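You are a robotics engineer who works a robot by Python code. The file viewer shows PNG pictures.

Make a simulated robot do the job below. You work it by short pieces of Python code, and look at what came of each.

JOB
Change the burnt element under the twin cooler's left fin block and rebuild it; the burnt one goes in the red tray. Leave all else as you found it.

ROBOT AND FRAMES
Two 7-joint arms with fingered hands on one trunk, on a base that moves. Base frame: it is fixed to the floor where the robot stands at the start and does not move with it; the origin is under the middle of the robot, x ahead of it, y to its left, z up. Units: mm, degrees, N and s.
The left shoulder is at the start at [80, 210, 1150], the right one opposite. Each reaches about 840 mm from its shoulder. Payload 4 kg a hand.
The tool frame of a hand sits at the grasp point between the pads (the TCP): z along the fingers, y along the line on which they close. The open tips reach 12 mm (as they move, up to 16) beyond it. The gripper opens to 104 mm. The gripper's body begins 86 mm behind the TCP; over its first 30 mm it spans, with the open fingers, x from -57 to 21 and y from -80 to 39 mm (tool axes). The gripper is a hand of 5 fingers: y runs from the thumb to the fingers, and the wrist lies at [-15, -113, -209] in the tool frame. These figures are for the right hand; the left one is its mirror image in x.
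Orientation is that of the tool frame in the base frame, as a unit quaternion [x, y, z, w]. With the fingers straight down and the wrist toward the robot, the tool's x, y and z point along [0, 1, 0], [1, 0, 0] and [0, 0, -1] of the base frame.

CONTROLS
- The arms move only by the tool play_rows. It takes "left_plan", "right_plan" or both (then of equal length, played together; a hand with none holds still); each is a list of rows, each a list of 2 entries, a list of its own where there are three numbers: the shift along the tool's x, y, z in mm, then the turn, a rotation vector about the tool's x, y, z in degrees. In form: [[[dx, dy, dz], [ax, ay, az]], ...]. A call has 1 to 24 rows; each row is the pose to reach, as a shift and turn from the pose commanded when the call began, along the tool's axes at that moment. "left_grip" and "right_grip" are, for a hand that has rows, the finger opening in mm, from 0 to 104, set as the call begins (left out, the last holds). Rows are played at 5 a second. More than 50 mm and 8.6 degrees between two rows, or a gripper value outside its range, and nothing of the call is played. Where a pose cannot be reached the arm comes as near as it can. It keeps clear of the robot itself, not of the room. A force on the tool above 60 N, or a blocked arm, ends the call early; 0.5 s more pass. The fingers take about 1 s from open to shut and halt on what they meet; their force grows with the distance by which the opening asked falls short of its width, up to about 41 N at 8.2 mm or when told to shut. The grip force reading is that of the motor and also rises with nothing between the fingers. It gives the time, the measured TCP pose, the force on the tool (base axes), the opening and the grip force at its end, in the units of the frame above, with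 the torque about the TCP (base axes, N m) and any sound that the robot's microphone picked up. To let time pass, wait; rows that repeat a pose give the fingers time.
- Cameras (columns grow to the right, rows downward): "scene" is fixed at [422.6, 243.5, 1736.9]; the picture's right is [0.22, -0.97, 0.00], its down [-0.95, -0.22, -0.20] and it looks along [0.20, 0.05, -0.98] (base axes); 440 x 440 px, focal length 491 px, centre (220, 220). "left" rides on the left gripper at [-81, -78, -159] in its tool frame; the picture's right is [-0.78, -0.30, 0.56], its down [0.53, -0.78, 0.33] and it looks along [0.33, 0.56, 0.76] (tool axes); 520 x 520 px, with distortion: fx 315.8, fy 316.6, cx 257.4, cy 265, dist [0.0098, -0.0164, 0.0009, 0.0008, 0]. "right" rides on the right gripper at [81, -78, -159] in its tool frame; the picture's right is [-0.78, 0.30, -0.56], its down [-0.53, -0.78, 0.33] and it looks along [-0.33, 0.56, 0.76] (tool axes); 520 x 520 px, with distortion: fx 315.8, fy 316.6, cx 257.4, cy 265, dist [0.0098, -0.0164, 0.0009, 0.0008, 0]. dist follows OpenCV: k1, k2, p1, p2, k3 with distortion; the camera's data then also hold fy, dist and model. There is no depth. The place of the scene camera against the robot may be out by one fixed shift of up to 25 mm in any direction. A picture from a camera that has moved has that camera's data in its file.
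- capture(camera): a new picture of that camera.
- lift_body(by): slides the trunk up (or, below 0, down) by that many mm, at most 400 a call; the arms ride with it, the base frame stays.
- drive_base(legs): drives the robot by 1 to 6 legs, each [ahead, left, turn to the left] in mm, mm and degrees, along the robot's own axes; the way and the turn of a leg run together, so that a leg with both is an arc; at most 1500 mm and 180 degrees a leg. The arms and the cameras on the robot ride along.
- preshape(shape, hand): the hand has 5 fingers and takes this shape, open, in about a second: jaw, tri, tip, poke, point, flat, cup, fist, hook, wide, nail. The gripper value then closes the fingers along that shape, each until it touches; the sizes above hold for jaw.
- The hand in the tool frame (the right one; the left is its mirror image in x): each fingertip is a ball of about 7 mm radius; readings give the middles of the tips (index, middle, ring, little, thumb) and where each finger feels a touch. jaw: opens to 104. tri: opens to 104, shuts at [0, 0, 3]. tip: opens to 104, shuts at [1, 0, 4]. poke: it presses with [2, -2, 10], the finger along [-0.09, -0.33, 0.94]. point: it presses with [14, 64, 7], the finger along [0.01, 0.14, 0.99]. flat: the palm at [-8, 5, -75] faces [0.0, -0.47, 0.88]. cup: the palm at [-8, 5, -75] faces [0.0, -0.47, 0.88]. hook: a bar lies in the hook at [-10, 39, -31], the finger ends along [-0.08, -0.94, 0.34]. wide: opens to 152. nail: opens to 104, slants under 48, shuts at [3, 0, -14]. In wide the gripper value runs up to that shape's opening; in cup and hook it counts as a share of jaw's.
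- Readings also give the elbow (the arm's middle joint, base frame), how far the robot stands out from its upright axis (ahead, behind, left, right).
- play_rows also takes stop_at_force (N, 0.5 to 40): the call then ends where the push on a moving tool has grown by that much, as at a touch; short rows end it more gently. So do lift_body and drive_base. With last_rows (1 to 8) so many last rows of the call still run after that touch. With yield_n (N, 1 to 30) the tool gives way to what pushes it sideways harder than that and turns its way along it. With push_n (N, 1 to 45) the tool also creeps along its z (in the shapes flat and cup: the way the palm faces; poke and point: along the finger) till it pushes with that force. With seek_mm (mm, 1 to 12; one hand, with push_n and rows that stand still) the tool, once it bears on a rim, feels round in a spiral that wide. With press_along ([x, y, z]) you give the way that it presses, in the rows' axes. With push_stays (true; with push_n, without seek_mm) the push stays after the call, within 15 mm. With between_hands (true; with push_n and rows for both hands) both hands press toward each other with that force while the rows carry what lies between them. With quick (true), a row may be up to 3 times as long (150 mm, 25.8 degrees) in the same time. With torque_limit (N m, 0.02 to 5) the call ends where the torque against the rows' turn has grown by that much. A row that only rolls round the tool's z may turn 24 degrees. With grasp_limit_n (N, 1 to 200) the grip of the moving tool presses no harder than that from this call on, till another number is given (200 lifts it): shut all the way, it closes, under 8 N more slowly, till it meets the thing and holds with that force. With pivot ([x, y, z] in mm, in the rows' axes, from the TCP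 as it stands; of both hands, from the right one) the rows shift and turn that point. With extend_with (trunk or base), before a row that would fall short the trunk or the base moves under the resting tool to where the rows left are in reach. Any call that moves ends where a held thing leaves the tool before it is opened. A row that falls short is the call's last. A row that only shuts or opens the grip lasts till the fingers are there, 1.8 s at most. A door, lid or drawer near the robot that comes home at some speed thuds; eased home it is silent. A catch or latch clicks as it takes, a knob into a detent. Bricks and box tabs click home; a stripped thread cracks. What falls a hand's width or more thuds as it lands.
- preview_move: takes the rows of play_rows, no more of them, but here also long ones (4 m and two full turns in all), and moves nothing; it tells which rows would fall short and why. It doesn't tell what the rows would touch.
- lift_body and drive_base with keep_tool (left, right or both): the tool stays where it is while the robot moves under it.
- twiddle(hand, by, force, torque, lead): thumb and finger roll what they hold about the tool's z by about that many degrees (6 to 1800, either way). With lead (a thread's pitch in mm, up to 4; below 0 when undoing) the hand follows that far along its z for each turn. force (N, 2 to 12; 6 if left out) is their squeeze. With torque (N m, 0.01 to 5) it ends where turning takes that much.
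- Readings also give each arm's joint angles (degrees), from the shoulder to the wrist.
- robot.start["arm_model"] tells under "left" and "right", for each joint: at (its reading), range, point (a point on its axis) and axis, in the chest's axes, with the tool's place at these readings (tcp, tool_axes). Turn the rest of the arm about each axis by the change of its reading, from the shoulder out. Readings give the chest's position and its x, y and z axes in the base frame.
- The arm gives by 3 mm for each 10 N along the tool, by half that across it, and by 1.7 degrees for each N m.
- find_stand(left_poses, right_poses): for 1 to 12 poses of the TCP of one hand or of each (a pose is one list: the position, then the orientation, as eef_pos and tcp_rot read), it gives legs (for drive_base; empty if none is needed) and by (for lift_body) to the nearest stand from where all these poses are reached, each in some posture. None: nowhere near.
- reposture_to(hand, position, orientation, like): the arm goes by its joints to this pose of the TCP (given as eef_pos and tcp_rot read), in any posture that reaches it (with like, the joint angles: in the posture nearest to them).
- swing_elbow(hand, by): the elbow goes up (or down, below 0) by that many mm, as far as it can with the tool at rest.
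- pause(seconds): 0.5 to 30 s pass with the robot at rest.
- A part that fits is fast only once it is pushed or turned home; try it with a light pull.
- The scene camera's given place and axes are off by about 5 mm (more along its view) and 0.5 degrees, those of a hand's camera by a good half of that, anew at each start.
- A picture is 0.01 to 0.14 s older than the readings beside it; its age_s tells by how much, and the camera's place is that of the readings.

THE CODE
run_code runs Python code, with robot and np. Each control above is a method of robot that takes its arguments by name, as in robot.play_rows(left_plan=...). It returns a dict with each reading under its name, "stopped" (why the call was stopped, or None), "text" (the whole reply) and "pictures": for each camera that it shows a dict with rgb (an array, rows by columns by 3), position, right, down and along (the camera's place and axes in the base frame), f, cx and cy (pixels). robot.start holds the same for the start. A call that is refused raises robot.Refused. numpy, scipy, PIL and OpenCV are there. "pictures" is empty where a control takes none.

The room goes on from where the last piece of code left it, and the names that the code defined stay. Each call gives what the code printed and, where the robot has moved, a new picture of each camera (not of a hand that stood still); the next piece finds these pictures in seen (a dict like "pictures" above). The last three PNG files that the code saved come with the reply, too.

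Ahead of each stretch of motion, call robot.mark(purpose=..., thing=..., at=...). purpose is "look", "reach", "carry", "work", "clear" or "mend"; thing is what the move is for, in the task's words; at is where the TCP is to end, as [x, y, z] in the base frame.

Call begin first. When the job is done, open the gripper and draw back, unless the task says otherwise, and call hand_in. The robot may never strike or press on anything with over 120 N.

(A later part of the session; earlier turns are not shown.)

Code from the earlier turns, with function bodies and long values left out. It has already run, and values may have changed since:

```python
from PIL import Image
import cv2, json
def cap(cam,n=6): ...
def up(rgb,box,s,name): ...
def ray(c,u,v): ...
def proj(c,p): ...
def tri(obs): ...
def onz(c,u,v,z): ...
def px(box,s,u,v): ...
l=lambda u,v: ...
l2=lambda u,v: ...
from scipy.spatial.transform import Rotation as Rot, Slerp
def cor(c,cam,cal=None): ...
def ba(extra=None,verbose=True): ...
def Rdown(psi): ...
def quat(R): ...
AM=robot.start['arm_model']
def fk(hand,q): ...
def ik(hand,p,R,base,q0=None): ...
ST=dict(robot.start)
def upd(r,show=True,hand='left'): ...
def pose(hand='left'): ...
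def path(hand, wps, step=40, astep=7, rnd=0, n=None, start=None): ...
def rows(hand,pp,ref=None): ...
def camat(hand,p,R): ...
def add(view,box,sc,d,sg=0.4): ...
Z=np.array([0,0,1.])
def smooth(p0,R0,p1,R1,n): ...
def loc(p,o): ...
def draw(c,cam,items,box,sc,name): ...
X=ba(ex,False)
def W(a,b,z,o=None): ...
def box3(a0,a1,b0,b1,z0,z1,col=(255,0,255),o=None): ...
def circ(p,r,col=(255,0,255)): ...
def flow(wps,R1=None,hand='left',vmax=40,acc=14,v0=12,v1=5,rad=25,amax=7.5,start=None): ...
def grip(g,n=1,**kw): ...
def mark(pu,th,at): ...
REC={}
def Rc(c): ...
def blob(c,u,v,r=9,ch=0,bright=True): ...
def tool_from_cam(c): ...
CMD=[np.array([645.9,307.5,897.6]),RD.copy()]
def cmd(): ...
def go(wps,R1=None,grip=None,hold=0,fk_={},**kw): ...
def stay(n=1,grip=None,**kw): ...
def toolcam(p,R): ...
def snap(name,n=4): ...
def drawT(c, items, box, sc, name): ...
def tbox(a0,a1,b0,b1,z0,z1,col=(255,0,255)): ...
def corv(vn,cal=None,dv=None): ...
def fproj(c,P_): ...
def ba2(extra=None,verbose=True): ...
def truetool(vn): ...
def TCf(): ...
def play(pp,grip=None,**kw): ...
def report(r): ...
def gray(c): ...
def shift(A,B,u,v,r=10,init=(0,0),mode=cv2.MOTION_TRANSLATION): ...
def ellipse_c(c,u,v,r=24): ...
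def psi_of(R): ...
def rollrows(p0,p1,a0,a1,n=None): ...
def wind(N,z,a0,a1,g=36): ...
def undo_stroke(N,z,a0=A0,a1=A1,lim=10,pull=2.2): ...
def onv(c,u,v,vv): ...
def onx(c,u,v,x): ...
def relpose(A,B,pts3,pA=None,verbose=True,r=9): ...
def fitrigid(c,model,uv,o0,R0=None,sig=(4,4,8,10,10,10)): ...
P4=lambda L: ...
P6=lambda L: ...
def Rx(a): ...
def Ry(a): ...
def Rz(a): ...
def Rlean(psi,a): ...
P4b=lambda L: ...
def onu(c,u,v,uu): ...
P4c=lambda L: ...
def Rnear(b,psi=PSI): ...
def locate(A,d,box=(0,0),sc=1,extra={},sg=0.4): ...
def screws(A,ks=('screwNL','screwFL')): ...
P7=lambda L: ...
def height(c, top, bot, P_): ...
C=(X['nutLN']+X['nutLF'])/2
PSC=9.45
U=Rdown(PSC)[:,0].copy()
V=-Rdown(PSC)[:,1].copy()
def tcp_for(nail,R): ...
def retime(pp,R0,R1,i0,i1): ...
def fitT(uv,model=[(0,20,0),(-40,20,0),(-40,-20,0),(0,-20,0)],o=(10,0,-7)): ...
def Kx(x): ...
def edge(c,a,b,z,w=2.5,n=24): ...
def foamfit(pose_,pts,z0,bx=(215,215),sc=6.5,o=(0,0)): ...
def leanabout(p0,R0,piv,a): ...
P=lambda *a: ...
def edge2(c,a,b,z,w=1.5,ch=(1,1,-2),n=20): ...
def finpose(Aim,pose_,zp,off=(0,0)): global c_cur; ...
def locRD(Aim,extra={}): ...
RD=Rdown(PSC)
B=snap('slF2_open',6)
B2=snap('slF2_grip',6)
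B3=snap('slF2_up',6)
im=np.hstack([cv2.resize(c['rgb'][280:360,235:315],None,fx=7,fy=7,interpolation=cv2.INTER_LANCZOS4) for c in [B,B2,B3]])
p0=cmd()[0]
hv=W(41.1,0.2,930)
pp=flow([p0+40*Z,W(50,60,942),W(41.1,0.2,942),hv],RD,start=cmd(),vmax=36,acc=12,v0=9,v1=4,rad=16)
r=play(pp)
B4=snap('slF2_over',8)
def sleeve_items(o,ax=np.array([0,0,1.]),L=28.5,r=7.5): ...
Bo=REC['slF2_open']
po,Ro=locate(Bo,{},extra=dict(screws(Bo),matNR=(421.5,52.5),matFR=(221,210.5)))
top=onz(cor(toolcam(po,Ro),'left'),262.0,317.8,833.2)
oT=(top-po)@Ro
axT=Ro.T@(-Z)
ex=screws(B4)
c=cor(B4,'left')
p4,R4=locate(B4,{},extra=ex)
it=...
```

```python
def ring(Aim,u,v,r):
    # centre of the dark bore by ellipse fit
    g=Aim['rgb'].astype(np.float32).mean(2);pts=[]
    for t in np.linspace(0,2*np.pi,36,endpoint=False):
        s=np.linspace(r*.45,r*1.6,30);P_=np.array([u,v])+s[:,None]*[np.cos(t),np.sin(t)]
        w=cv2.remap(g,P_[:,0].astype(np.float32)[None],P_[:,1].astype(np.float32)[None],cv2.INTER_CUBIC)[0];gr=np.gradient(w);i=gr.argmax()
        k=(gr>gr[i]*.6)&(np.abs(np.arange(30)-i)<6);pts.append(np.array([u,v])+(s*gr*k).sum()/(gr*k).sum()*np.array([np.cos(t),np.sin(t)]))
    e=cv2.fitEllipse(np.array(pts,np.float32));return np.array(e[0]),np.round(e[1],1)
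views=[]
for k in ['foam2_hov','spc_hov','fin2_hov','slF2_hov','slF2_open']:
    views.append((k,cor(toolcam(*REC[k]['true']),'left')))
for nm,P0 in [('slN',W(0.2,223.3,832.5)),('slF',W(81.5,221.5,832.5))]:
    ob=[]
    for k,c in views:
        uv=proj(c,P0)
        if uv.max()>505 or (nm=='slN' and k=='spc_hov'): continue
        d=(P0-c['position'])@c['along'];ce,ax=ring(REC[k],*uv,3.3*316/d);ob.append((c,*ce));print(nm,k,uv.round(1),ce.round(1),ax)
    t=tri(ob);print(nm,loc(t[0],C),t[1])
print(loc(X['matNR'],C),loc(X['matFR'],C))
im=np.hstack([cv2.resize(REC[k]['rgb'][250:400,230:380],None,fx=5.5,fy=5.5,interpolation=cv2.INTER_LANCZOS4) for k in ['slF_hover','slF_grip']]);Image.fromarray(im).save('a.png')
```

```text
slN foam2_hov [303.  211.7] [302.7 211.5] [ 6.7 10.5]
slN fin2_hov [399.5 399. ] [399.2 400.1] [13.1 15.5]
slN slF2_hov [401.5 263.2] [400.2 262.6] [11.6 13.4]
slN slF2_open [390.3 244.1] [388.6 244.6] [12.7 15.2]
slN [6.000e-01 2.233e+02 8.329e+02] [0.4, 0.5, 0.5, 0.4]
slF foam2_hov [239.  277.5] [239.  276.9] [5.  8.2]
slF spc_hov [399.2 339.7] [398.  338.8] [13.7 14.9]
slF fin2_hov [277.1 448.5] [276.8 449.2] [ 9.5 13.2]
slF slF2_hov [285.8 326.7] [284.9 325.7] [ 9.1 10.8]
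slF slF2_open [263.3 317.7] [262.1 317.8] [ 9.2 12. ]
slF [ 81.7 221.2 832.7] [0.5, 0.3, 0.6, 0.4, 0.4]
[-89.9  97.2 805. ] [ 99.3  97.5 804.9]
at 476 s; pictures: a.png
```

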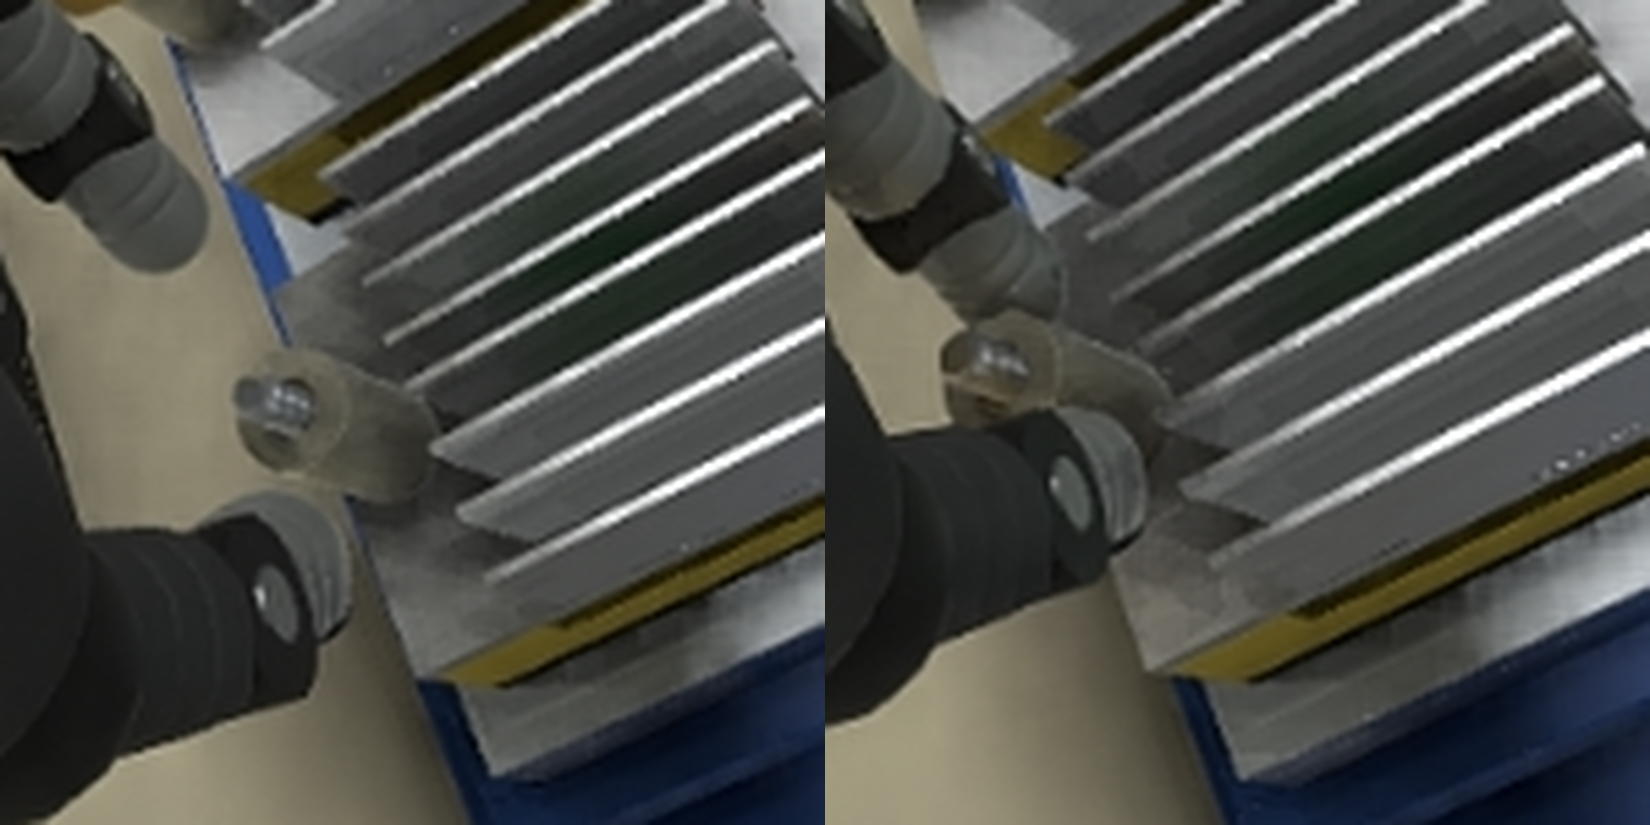

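```python
CMD[0]=p4.copy()
g=(p4+0.0*U-0.4*V)*[1,1,0]
r=play([(g+z*Z,RD) for z in (928.8,927.6,926.2,924.5,922,919)],stop_at_force=1.8)
print(r['left_fingertips'],r.get('left_touch'))
B5=snap('slF2_on',8)
im=np.hstack([cv2.resize(c['rgb'][285:360,240:330],None,fx=9,fy=9,interpolation=cv2.INTER_LANCZOS4) for c in [B4,B5]]);Image.fromarray(im).save('a.png')
def locF(Aim):
    ex=screws(Aim);c=cor(Aim,'left')
    for k in('nutRN','nutRF'):
        uv=proj(c,X[k])
        if not(k=='nutRF' and uv[1]>215 and uv[0]<235): ex[k]=blob(Aim,*uv,r=5,bright=False)
    return locate(Aim,{},extra=ex)
p5,R5=locF(B5)
```

```text
t 477.2 stop=None cmd [685.7 316.2 919. ] meas-cmd [ 1.5 -1.3  0. ] rot [-0.36  0.2  -0.16] F [-0.1, 0.7, 0.1] T [-0.02, -0.01, -0.02] gap 5.5 gf 2.8
    {'left_touch': [[0.8, 6.2, 4.9], None, None, None, [1.3, -6.5, 3.9]]}
[[-1.2, 11.0, 4.5], [8.6, -3.0, -52.8], [25.2, -6.8, -60.0], [35.9, -6.8, -66.4], [-0.6, -12.9, 4.2]] [[0.8, 6.2, 4.9], None, None, None, [1.3, -6.5, 3.9]]
rms 0.16 true [4.08e+01 5.00e-01 9.19e+02] true-cmd [ 0.64 -0.2  -0.03] [-0.25  0.18 -0.14]
at 477 s; pictures: scene, left, a.png
```

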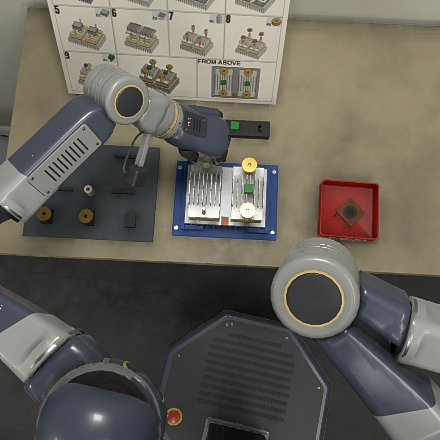

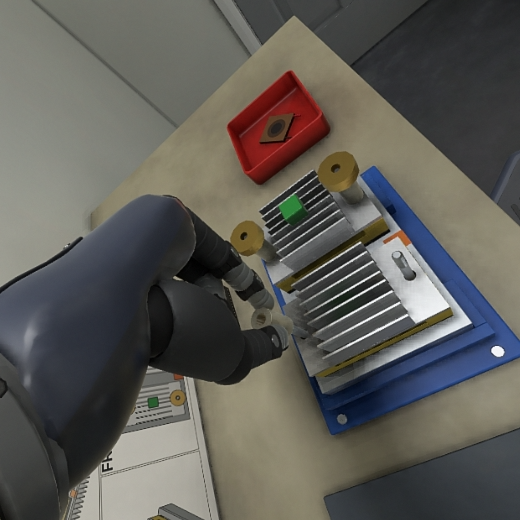

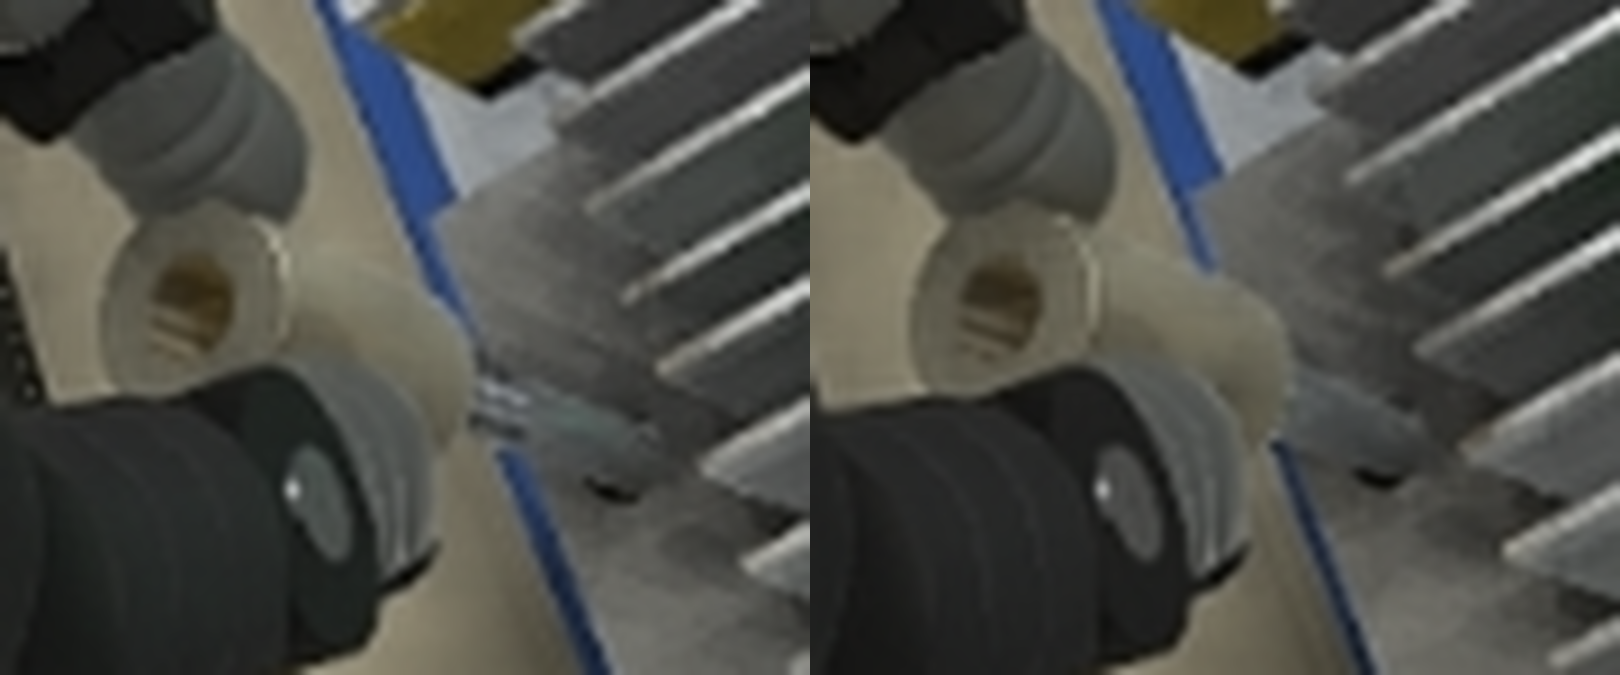

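```python
CMD[0]=p5.copy()
g=W(40.0,0.5,0)
r=play([(g+z*Z,RD) for z in (917,914,911,907,902,897,894,892.5,891.3)],stop_at_force=1.8)
print(r['left_fingertips'],r.get('left_touch'))
B6=snap('slF2_dn',8)
im=np.hstack([cv2.resize(c['rgb'][285:360,240:330],None,fx=9,fy=9,interpolation=cv2.INTER_LANCZOS4) for c in [B5,B6]]);Image.fromarray(im).save('a.png')
p6,R6=locF(B6)
```

```text
t 479.4 stop=None cmd [685.5 315.9 891.3] meas-cmd [-0.4 -0.2 -0.7] rot [-0.36  0.2  -0.16] F [-0.5, 0.0, 0.2] T [0.01, 0.04, 0.01] gap 5.5 gf 3.0
    {'left_touch': [[0.3, 7.2, 4.6], None, None, None, [1.3, -7.0, 4.3]]}
[[-1.2, 11.0, 4.5], [8.6, -3.0, -52.8], [25.2, -6.8, -60.0], [35.9, -6.8, -66.4], [-0.6, -12.9, 4.2]] [[0.3, 7.2, 4.6], None, None, None, [1.3, -7.0, 4.3]]
rms 0.10 true [ 4.020e+01 -2.000e-01  8.916e+02] true-cmd [ 0.32 -0.7   0.26] [-0.1   0.03 -0.18]
at 479 s; pictures: scene, left, a.png
```

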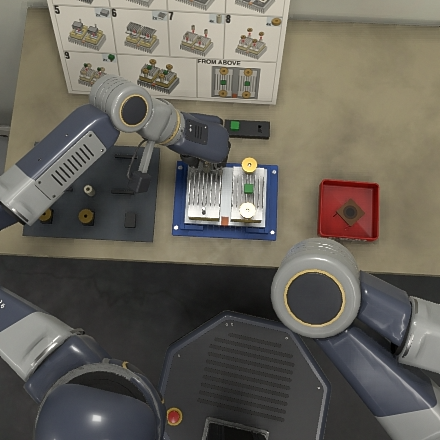

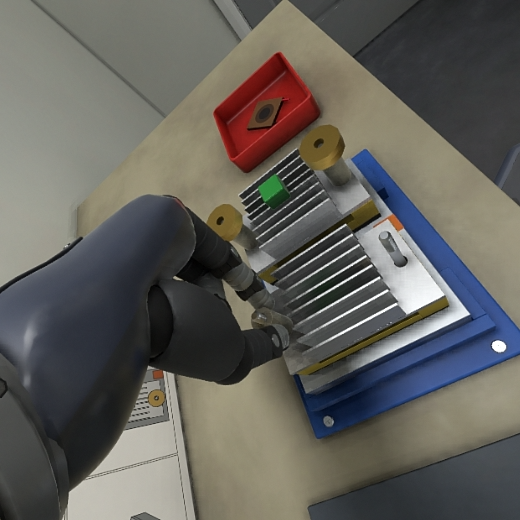

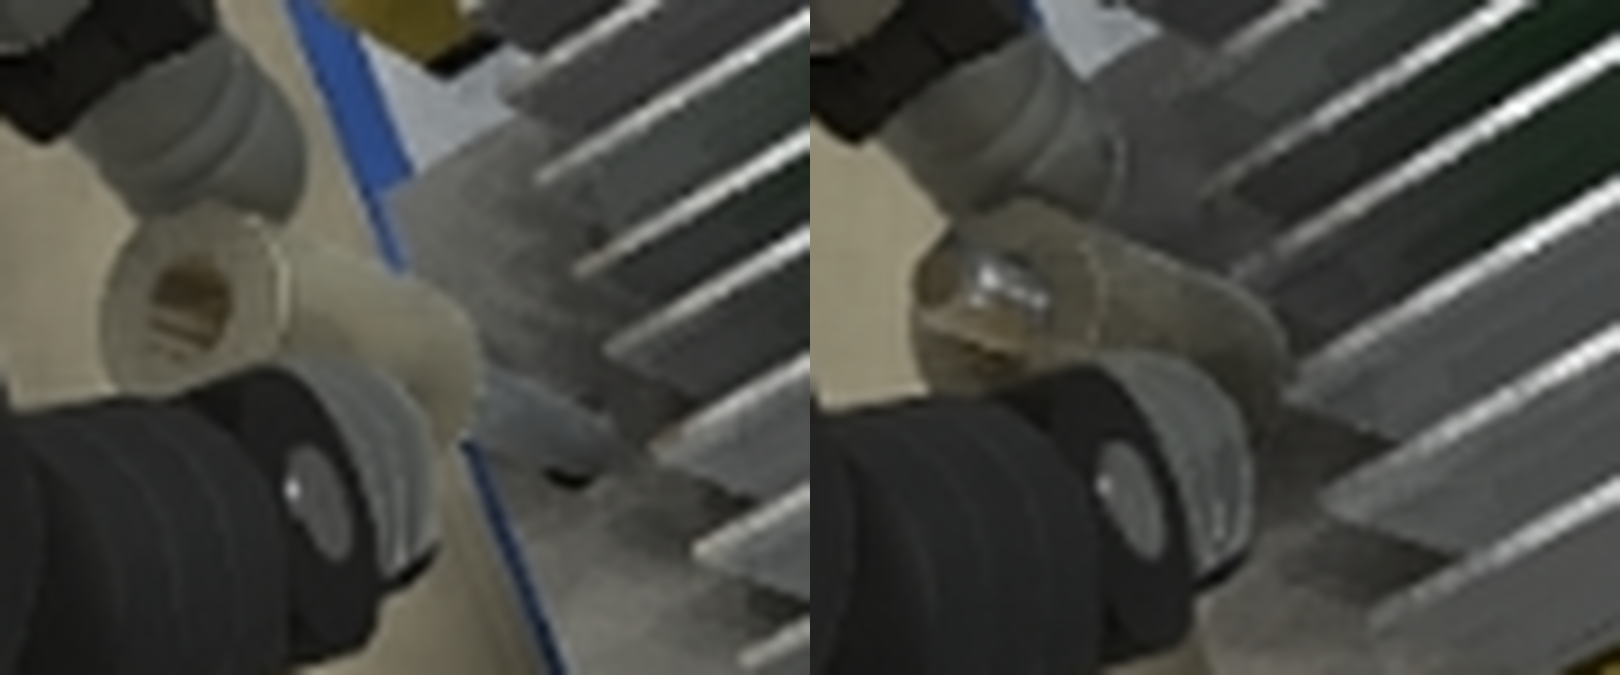

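```python
CMD[0]=p6.copy();p0=cmd()[0]
mark('clear','far sleeve',p0+22*Z)
r=play([(p0,RD)]*2+[(p0+d*Z,RD) for d in (4,13)],grip=29)
Bx=snap('slF2_rel',4)
TSN=W(0.3,223.3,830.7)
mark('reach','near sleeve',TSN)
r=go([p0+28*Z,W(30,70,917),W(0.3,223.3,880),(TSN+12*Z,40),(TSN,8)],RD,fk_=dict(rad=16,v0=12,v1=4,vmax=40))
print(r['left_fingertips'])
B=snap('slN2_open',6)
drawT(B,sleeve_items(np.array([0.5,0.4,-1.4]),L=26.5),(240,290,310,350),14,'a.png')
up(Bx['rgb'],(235,280,335,370),9,'b.png')
```

```text
t 481.5 stop=None cmd [685.9 315.2 904.6] meas-cmd [ 0.9  0.5 -0.4] rot [-0.24  0.1  -0.16] F [-0.8, 0.2, -0.5] T [-0.02, 0.01, 0.03] gap 31.1 gf 0.0
t 484.2 stop=None cmd [609.8 529.1 830.7] meas-cmd [-0.1 -0.4 -1.1] rot [-0.36  0.2  -0.16] F [0.3, 0.4, -0.1] T [0.0, 0.05, 0.02] gap 31.4 gf 0.0
[[-0.2, 22.4, 3.1], [9.7, -4.1, -46.8], [25.3, -7.2, -55.9], [36.8, -7.9, -61.8], [0.2, -22.9, 1.9]]
at 484 s; pictures: scene, left, a.png, b.png
```

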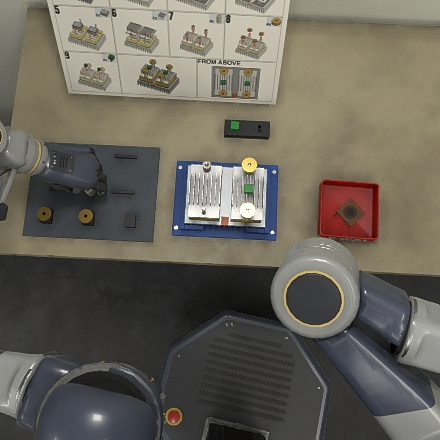

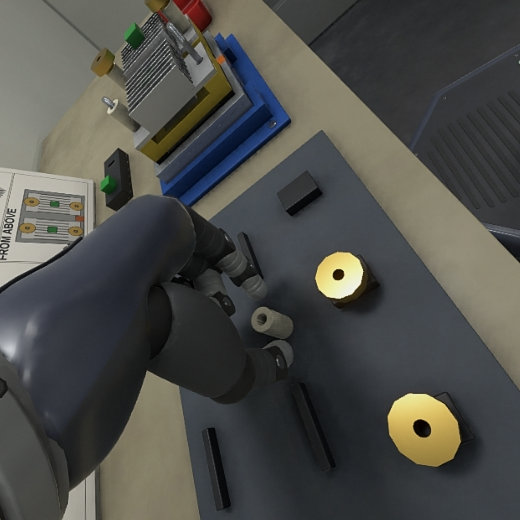

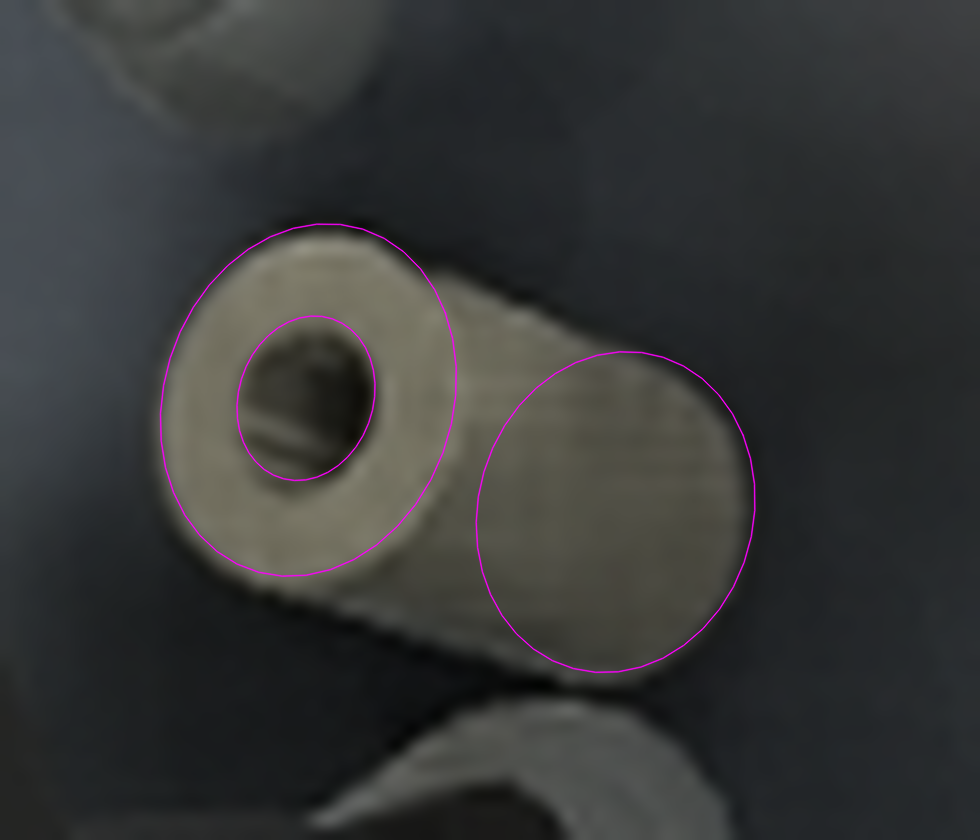

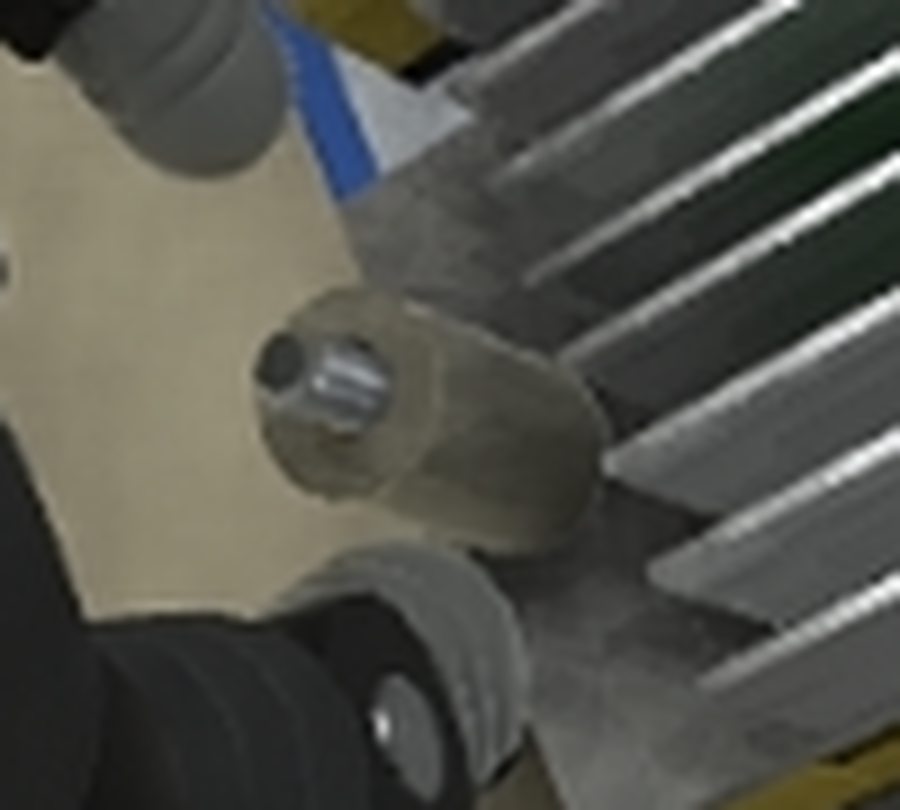

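```python
g=cmd()[0]+0.6*U+0.2*V
r=play([(g,RD)]*6,grip=0,grasp_limit_n=6)
print(r['left_fingertips'],r.get('left_touch'))
B2=snap('slN2_grip',4)
assert r.get('left_touch') and r['left_touch'][0] and r['left_touch'][4]
mark('carry','near sleeve',W(-40.7,-0.4,891))
hv=W(-41.0,-0.2,930)
pp=flow([(g+6*Z,5),g+48*Z,W(-33,65,942),W(-41,-0.2,942),hv],RD,start=cmd(),vmax=36,acc=12,v0=3,v1=4,rad=16)
r=play(pp)
print(r['left_fingertips'],r.get('left_touch'))
B4=snap('slN2_over',8)
im=np.hstack([cv2.resize(c['rgb'][285:360,240:330],None,fx=9,fy=9,interpolation=cv2.INTER_LANCZOS4) for c in [B2,B4]]);Image.fromarray(im).save('a.png')
```

```text
t 486.6 stop=None cmd [610.3 529.4 830.7] meas-cmd [ 1.1 -0.6 -1.4] rot [-0.36  0.2  -0.16] F [0.4, 0.1, -0.02] T [-0.01, 0.03, 0.01] gap 10.4 gf 3.4
    {'left_touch': [[0.1, 5.3, 4.1], None, None, None, [0.0, -8.8, 2.9]]}
[[-0.9, 10.9, 3.8], [7.6, -3.0, -53.5], [25.0, -7.0, -62.1], [36.2, -6.7, -67.3], [-0.2, -15.5, 2.9]] [[0.1, 5.3, 4.1], None, None, None, [0.0, -8.8, 2.9]]
planned end [605.7 301.9 930. ]
t 488.8 stop=stopped in row 9 (left hand): the held thing left the tool; the commanded pose is now the measured one cmd [605.2 417.2 922.6] meas-cmd [0.6 0.3 0.8] rot [-0.25  0.21  0.07] F [-0.3, -0.5, 1.0] T [-0.02, -0.04, 0.0] gap 1.5 gf 0.1
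    {'heard': 'thud'}
[[-0.9, 6.2, 3.3], [7.6, -4.8, -47.1], [25.1, -6.7, -56.1], [37.1, -8.5, -61.9], [0.0, -10.6, 3.1]] None
at 489 s; pictures: scene, left, a.png
```

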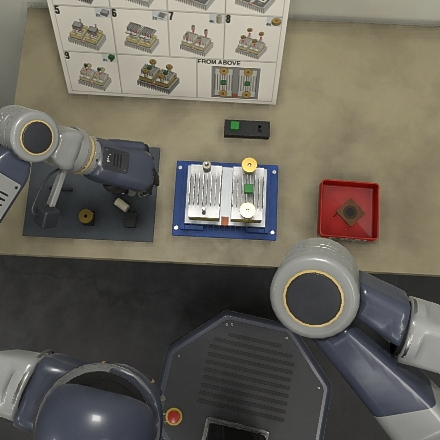

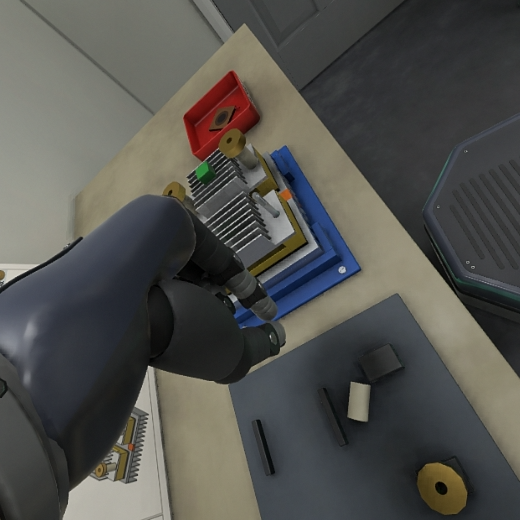

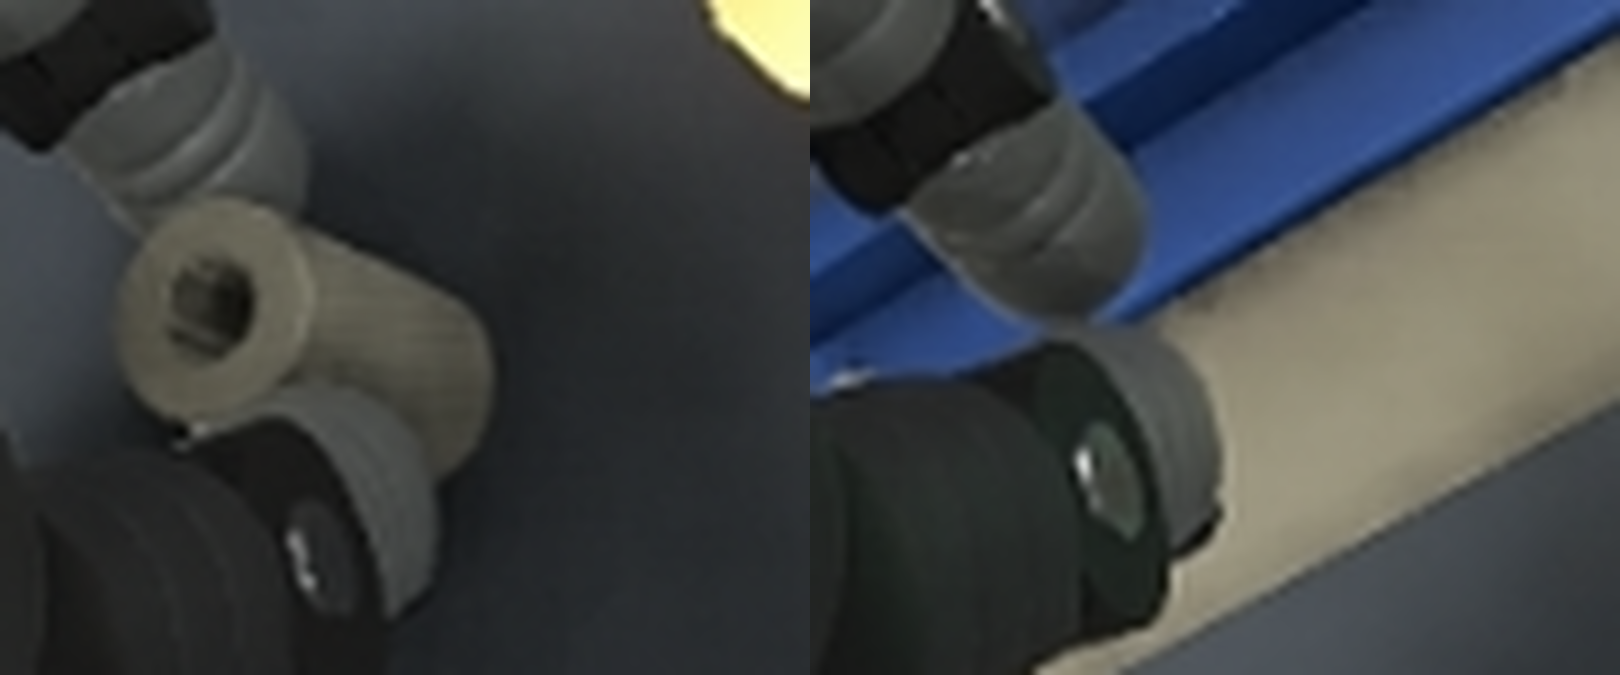

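```python
A=snap('sl_fallen',8);S=cap('scene',8);REC['scene_fallen']=S
up(A['rgb'],(305,335,425,455),8,'a.png');up(S['rgb'],(95,180,155,240),16,'b.png')
print(ST['left_joint angles'],ST['left_elbow'],ST.get('trunk travel left (down, up)'))
```

```text
[81.6, 87.7, -89.7, 97.3, 122.0, -75.7, -69.0] [322.3, 629.5, 1130.6] [-515.0, 325.0]
at 489 s; pictures: a.png, b.png
```

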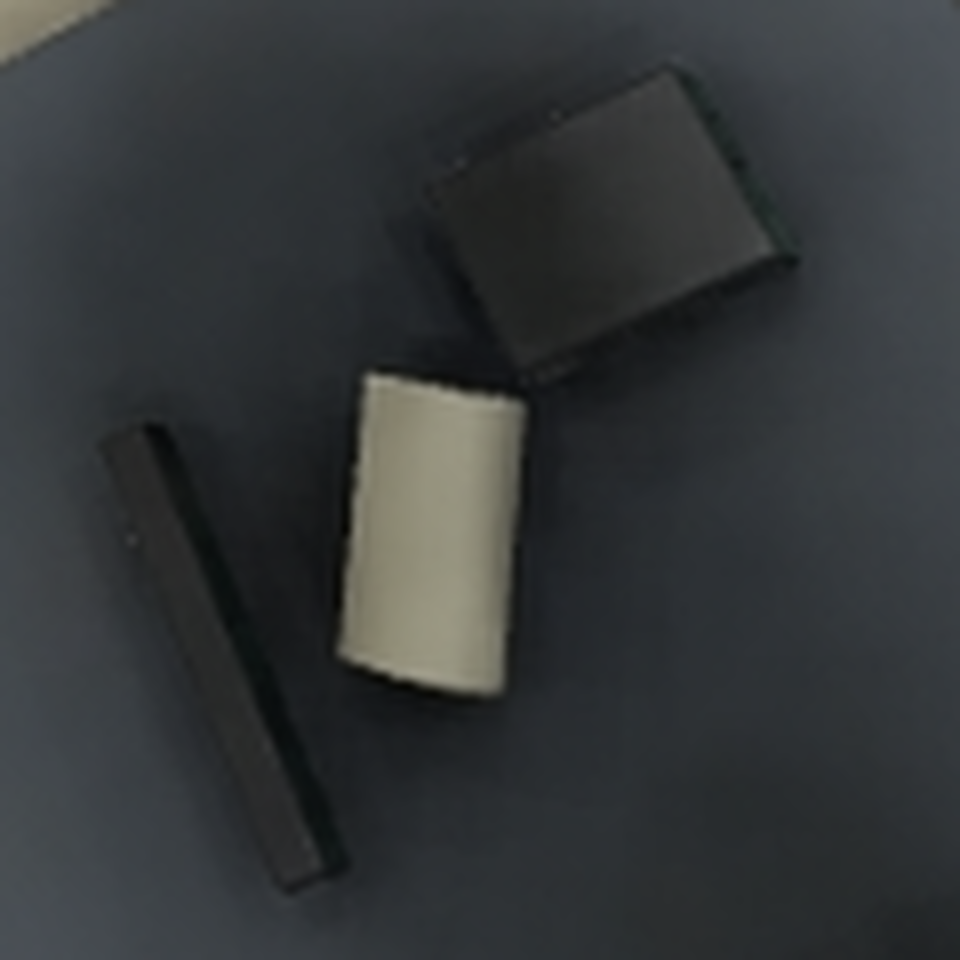

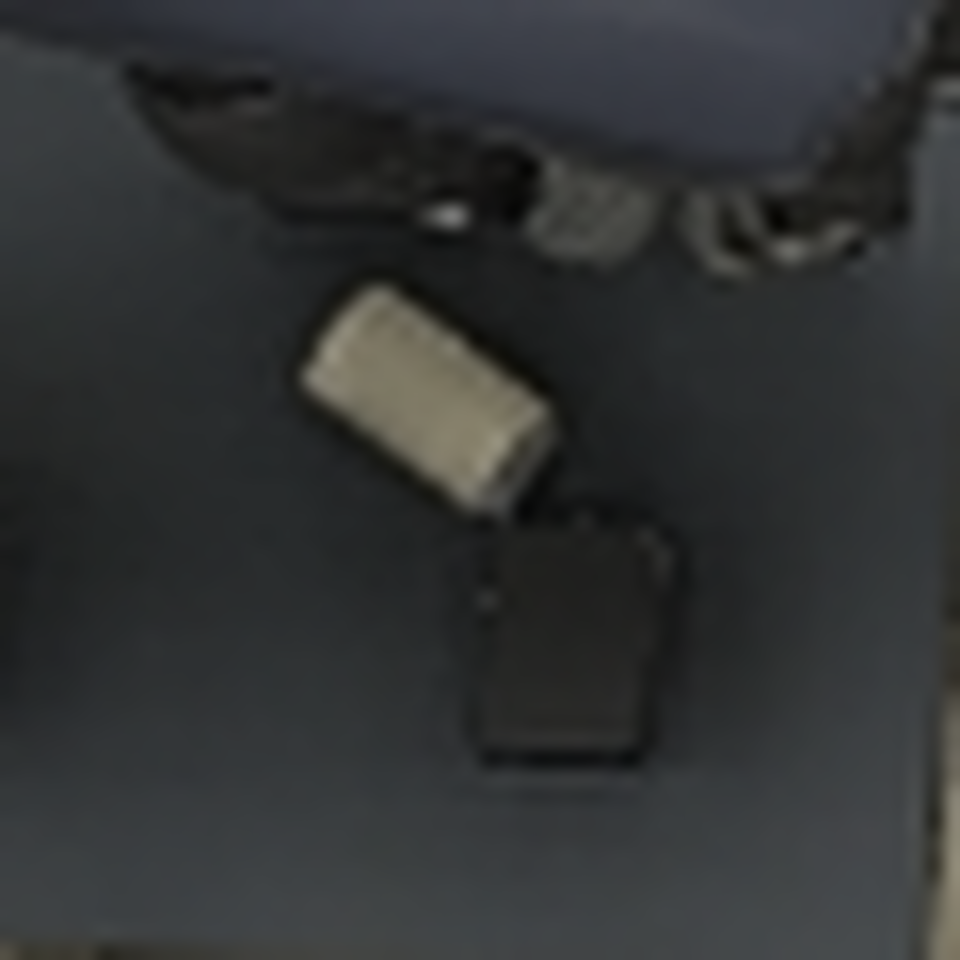

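```python
ex=screws(A,('screwNL',));c=cor(A,'left');ex['nutRN']=blob(A,*proj(c,X['nutRN']),r=4,bright=False);ex['matNR']=(398,293)
pA,RA=locate(A,{},extra=ex)
ca=cor(toolcam(pA,RA),'left');bx=(305,335)
K=[loc(onz(ca,*px(bx,8,*a),812.5),C) for a in [(366,372),(527,400),(501,696),(338,656)]];print(K)
e1=(K[0]+K[1])/2;e2=(K[2]+K[3])/2;d=(e2-e1);print(e1,e2,np.linalg.norm(d),np.degrees(np.arctan2(d[1],d[0])),np.linalg.norm(K[0]-K[1]))
print('rail',[loc(onz(ca,*px(bx,8,*a),812.6),C) for a in [(98,440),(143,422),(328,873),(281,892)]])
print('ped',[loc(onz(ca,*px(bx,8,*a),816),C) for a in [(421,196),(668,68),(779,249),(524,372)]])
cs=cor(S,'scene');print('scene',[loc(onz(cs,*px((95,180),16,*a),812.5),C) for a in [(345,328),(525,468)]])
print(AM['left']['range']);print({k:ST[k] for k in ST if 'chest' in k or 'base' in k or 'trunk' in k})
```

```text
rms 0.41 true [-22.5 112.6 923.2] true-cmd [ 0.25 -1.06  0.58] [-0.13  0.23 -0.02]
[array([-23.3, 144.9, 812.5]), array([-36.7, 153.2, 812.5]), array([-21.9, 175.4, 812.5]), array([ -8.6, 167. , 812.5])]
[-30.   149.05 812.5 ] [-15.25 171.2  812.5 ] 26.611745527116387 56.33978957372152 15.762296786953346
rail [array([  6.4, 139.9, 812.6]), array([  1. , 140.2, 812.6]), array([  1. , 183.4, 812.6]), array([  6.1, 183.5, 812.6])]
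ped [array([-37.1, 132.9, 816. ]), array([-64.5, 132.3, 816. ]), array([-65.2, 150.8, 816. ]), array([-38.5, 151.4, 816. ])]
scene [array([-14. , 172.1, 812.5]), array([-30.1, 149. , 812.5])]
[[-107.0, 107.0], [-66.0, 124.0], [-147.0, 147.0], [2.0, 147.0], [-164.0, 164.0], [-115.0, 115.0], [-172.0, 172.0]]
{'trunk travel left (down, up)': [-515.0, 325.0], 'chest position': [214.0, 123.9, 1141.2], 'chest axes': [[1.0, -0.0033, -0.0018], [0.0033, 1.0, -0.0023], [0.0018, 0.0023, 1.0]]}
at 489 s; pictures: none, as the robot has not moved
```

```python
base=(213,123,0,0)
q0=np.array(ST['left_joint angles'])
print(ik('left',*cmd(),base,q0))
PS=W(-22.3,160.4,816.5)
def chain(poses,q):
    out=[]
    for (pa,Ra),(pb,Rb) in zip(poses[:-1],poses[1:]):
        for P_,R_ in smooth(pa,Ra,pb,Rb,6): q,e,el=ik('left',P_,R_,base,q)
        out.append((q,e,el))
    return out
for b1,psi2 in [(-40,-15),(-40,-30),(-40,0),(-35,-30),(-40,-60)]:
    R1=Rdown(PSC+56.3)@Ry(b1);R2=Rdown(PSC+psi2)@Ry(90+b1)
    print(b1,psi2,round(np.degrees(Rot.from_matrix(R1.T@R2).magnitude())))
    for o in chain([cmd(),(PS,R1),(W(-41,0,915),R2),(W(-41,0,892),R2)],q0): print('   ',o)
for b1,psi2 in [(50,90),(50,60)]:
    R1=Rdown(PSC+56.3)@Ry(b1);R2=Rdown(PSC+psi2)@Ry(b1-90)
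    print(b1,psi2,round(np.degrees(Rot.from_matrix(R1.T@R2).magnitude())))
    for o in chain([cmd(),(PS,R1),(W(-41,0,915),R2),(W(-41,0,892),R2)],q0): print('   ',o)
```

```text
(array([ 52., 124.,   0.,  42., 123., -78., -14.]), np.float64(431.7), array([450., 536., 152.]))
-40 -15 110
    (array([ 59., 124.,   0.,  39., 117., -83.,  46.]), np.float64(315.7), array([426., 552., 152.]))
    (array([ 39., 124.,   0.,  56.,  94., -62., -69.]), np.float64(377.2), array([491., 496., 152.]))
    (array([ 40., 124.,   0.,  56.,  94., -64., -69.]), np.float64(361.4), array([489., 498., 152.]))
-40 -30 118
    (array([ 59., 124.,   0.,  39., 117., -83.,  46.]), np.float64(315.7), array([426., 552., 152.]))
    (array([ 39., 124.,   0.,  53., 106., -64., -74.]), np.float64(376.9), array([492., 495., 152.]))
    (array([ 40., 124.,   0.,  53., 106., -65., -74.]), np.float64(361.0), array([490., 497., 152.]))
-40 0 103
    (array([ 59., 124.,   0.,  39., 117., -83.,  46.]), np.float64(315.7), array([426., 552., 152.]))
    (array([ 37., 124.,   0.,  60.,  78., -63., -65.]), np.float64(376.9), array([498., 487., 152.]))
    (array([ 38., 124.,   0.,  60.,  79., -64., -64.]), np.float64(361.3), array([496., 490., 152.]))
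-35 -30 118
    (array([ 60., 124.,   0.,  40., 115., -84.,  41.]), np.float64(324.5), array([422., 555., 152.]))
    (array([ 39., 124.,   0.,  53., 104., -62., -77.]), np.float64(369.1), array([494., 493., 152.]))
    (array([ 39., 124.,   0.,  53., 105., -64., -77.]), np.float64(353.0), array([492., 495., 152.]))
-40 -60 136
    (array([ 59., 124.,   0.,  39., 117., -83.,  46.]), np.float64(315.7), array([426., 552., 152.]))
    (array([ 34., 124.,   0.,  45., 126., -68., -81.]), np.float64(376.0), array([505., 477., 152.]))
    (array([ 35., 124.,   0.,  45., 126., -70., -81.]), np.float64(360.3), array([504., 479., 152.]))
50 90 95
    (array([ -2., 124.,   0.,  65., -30., -77., -76.]), np.float64(310.8), array([550., 322., 152.]))
    (array([ 40., 124.,   0.,  56.,  77., -69.,  66.]), np.float64(380.0), array([490., 497., 152.]))
    (array([ 40., 124.,   0.,  56.,  78., -71.,  66.]), np.float64(364.2), array([488., 499., 152.]))
50 60 90
    (array([ -2., 124.,   0.,  65., -30., -77., -76.]), np.float64(310.8), array([550., 322., 152.]))
    (array([ 37., 124.,   0.,  49.,  99., -70.,  57.]), np.float64(379.3), array([497., 489., 152.]))
    (array([ 38., 124.,   0.,  49., 100., -72.,  57.]), np.float64(363.5), array([496., 490., 152.]))
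at 489 s; pictures: none, as the robot has not moved
```

```python
base=(214,123.9,0.19,1141.2)
print(ik('left',*cmd(),base,q0))
for b1,psi2 in [(-40,-15),(-40,-30),(-40,0),(-35,-30),(-40,-60)]:
    R1=Rdown(PSC+56.3)@Ry(b1);R2=Rdown(PSC+psi2)@Ry(90+b1)
    print(b1,psi2,round(np.degrees(Rot.from_matrix(R1.T@R2).magnitude())))
    for o in chain([cmd(),(PS,R1),(W(-41,0,915),R2),(W(-41,0,892),R2)],q0): print('   ',o)
for b1,psi2 in [(50,90),(50,60)]:
    R1=Rdown(PSC+56.3)@Ry(b1);R2=Rdown(PSC+psi2)@Ry(b1-90)
    print(b1,psi2,round(np.degrees(Rot.from_matrix(R1.T@R2).magnitude())))
    for o in chain([cmd(),(PS,R1),(W(-41,0,915),R2),(W(-41,0,892),R2)],q0): print('   ',o)
```

```text
(array([ 80.,  76., -80.,  97., 111., -85., -64.]), np.float64(0.0), array([ 322.,  622., 1069.]))
-40 -15 110
    (array([ 90.,  47., -72.,  77.,  96., -90., -30.]), np.float64(0.0), array([272., 546., 931.]))
    (array([  53.,    3.,  -24.,  130.,   61., -102., -110.]), np.float64(0.0), array([284., 336., 841.]))
    (array([ -65.,  -28.,   80.,  128.,   72.,  -75., -105.]), np.float64(0.0), array([213., 454., 879.]))
-40 -30 118
    (array([ 90.,  47., -72.,  77.,  96., -90., -30.]), np.float64(0.0), array([272., 546., 931.]))
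    (array([  84.,   21.,  -61.,  121.,   81.,  -98., -113.]), np.float64(0.0), array([284., 432., 858.]))
    (array([  75.,   11.,  -48.,  119.,   73., -105., -120.]), np.float64(0.0), array([289., 379., 845.]))
-40 0 103
    (array([ 90.,  47., -72.,  77.,  96., -90., -30.]), np.float64(0.0), array([272., 546., 931.]))
    (array([-56., -21.,  68., 138.,  52., -74., -88.]), np.float64(0.0), array([213., 417., 864.]))
    (array([-46., -23.,  56., 136.,  51., -68., -92.]), np.float64(0.0), array([190., 412., 870.]))
-35 -30 118
    (array([ 90.,  43., -67.,  82.,  88., -91., -30.]), np.float64(0.0), array([272., 530., 916.]))
    (array([  73.,   11.,  -43.,  121.,   76., -105., -121.]), np.float64(0.0), array([290., 375., 844.]))
    (array([  62.,    5.,  -30.,  119.,   72., -108., -128.]), np.float64(0.0), array([287., 345., 841.]))
-40 -60 136
    (array([ 90.,  47., -72.,  77.,  96., -90., -30.]), np.float64(0.0), array([272., 546., 931.]))
    (array([  78.,   56.,  -78.,  100.,  115.,  -90., -135.]), np.float64(0.0), array([324., 576., 970.]))
    (array([  79.,   54.,  -81.,   99.,  113.,  -90., -139.]), np.float64(0.0), array([318., 572., 962.]))
50 90 95
    (array([  82.,   75., -140.,  127.,  -20.,  -72.,   46.]), np.float64(0.0), array([ 316.,  625., 1078.]))
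    (array([  93.,   87., -111.,  130.,   56.,  -25.,   75.]), np.float64(0.0), array([ 258.,  631., 1132.]))
    (array([  91.,   86., -117.,  128.,   47.,  -22.,   82.]), np.float64(0.0), array([ 266.,  631., 1128.]))
50 60 90
    (array([  82.,   75., -140.,  127.,  -20.,  -72.,   46.]), np.float64(0.0), array([ 316.,  625., 1078.]))
    (array([ 83.,  42., -72., 111.,  85., -82.,   9.]), np.float64(0.0), array([296., 529., 915.]))
    (array([ 84.,  35., -71., 109.,  80., -85.,   4.]), np.float64(0.0), array([291., 500., 893.]))
at 489 s; pictures: none, as the robot has not moved
```

```python
CMD[0],CMD[1]=pA.copy(),RA.copy()
R1=Rdown(PSC+56.3)@Ry(-40)
pinch=W(-21.7,161.4,813.8)-R1[:,1]*0.8
PS=pinch-R1@np.array([0,0,3.5]);print(loc(PS,C))
mark('mend','near sleeve',PS)
p0,R0=cmd()
pp=smooth(p0,R0,PS+22*Z,R1,11)
pp=[(W(*(lambda l,t:(l[0],112.6+(loc(PS,C)[1]-112.6)*min(1,t*1.35),l[2]))(loc(P_,C),(i+1)/11)),R_) for i,(P_,R_) in enumerate(pp)]
pp=retime(pp,R0,R1,-1,9);pp[-1]=(PS+22*Z,R1)
print([loc(a[0],C).tolist() for a in pp],max(np.degrees(Rot.from_matrix(pp[i][1].T@pp[i+1][1]).magnitude()) for i in range(len(pp)-1)))
r=play(pp,grip=21)
print(r['left_fingertips'],r['left_joint angles'])
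B=snap('sl3_hov',8);up(B['rgb'],(0,0,520,520),2,'a.png');up(B['rgb'],(210,260,330,380),8,'b.png')
```

```text
[-21.1 163.7 816.5]
[[-22.4, 118.9, 917.5], [-22.3, 125.1, 910.6], [-22.2, 131.4, 902.7], [-22.0, 137.7, 894.2], [-21.9, 144.0, 885.3], [-21.7, 150.2, 876.3], [-21.6, 156.5, 867.4], [-21.5, 162.8, 858.9], [-21.3, 163.7, 851.1], [-21.2, 163.7, 844.2], [-21.1, 163.7, 838.5]] 7.774901068697162
t 491.4 stop=None cmd [598.4 466.8 838.5] meas-cmd [ 1.   0.8 -0.2] rot [0.14 0.25 0.17] F [-0.3, -0.4, 0.0] T [0.01, 0.02, 0.0] gap 19.2 gf 0.0
[[0.2, 16.9, 3.2], [7.6, -4.8, -47.1], [25.1, -6.7, -56.1], [37.1, -8.5, -61.9], [0.5, -17.8, 3.3]] [92.0, 74.8, -103.7, 79.4, 132.0, -67.3, -38.5]
at 491 s; pictures: scene, left, a.png, b.png
```

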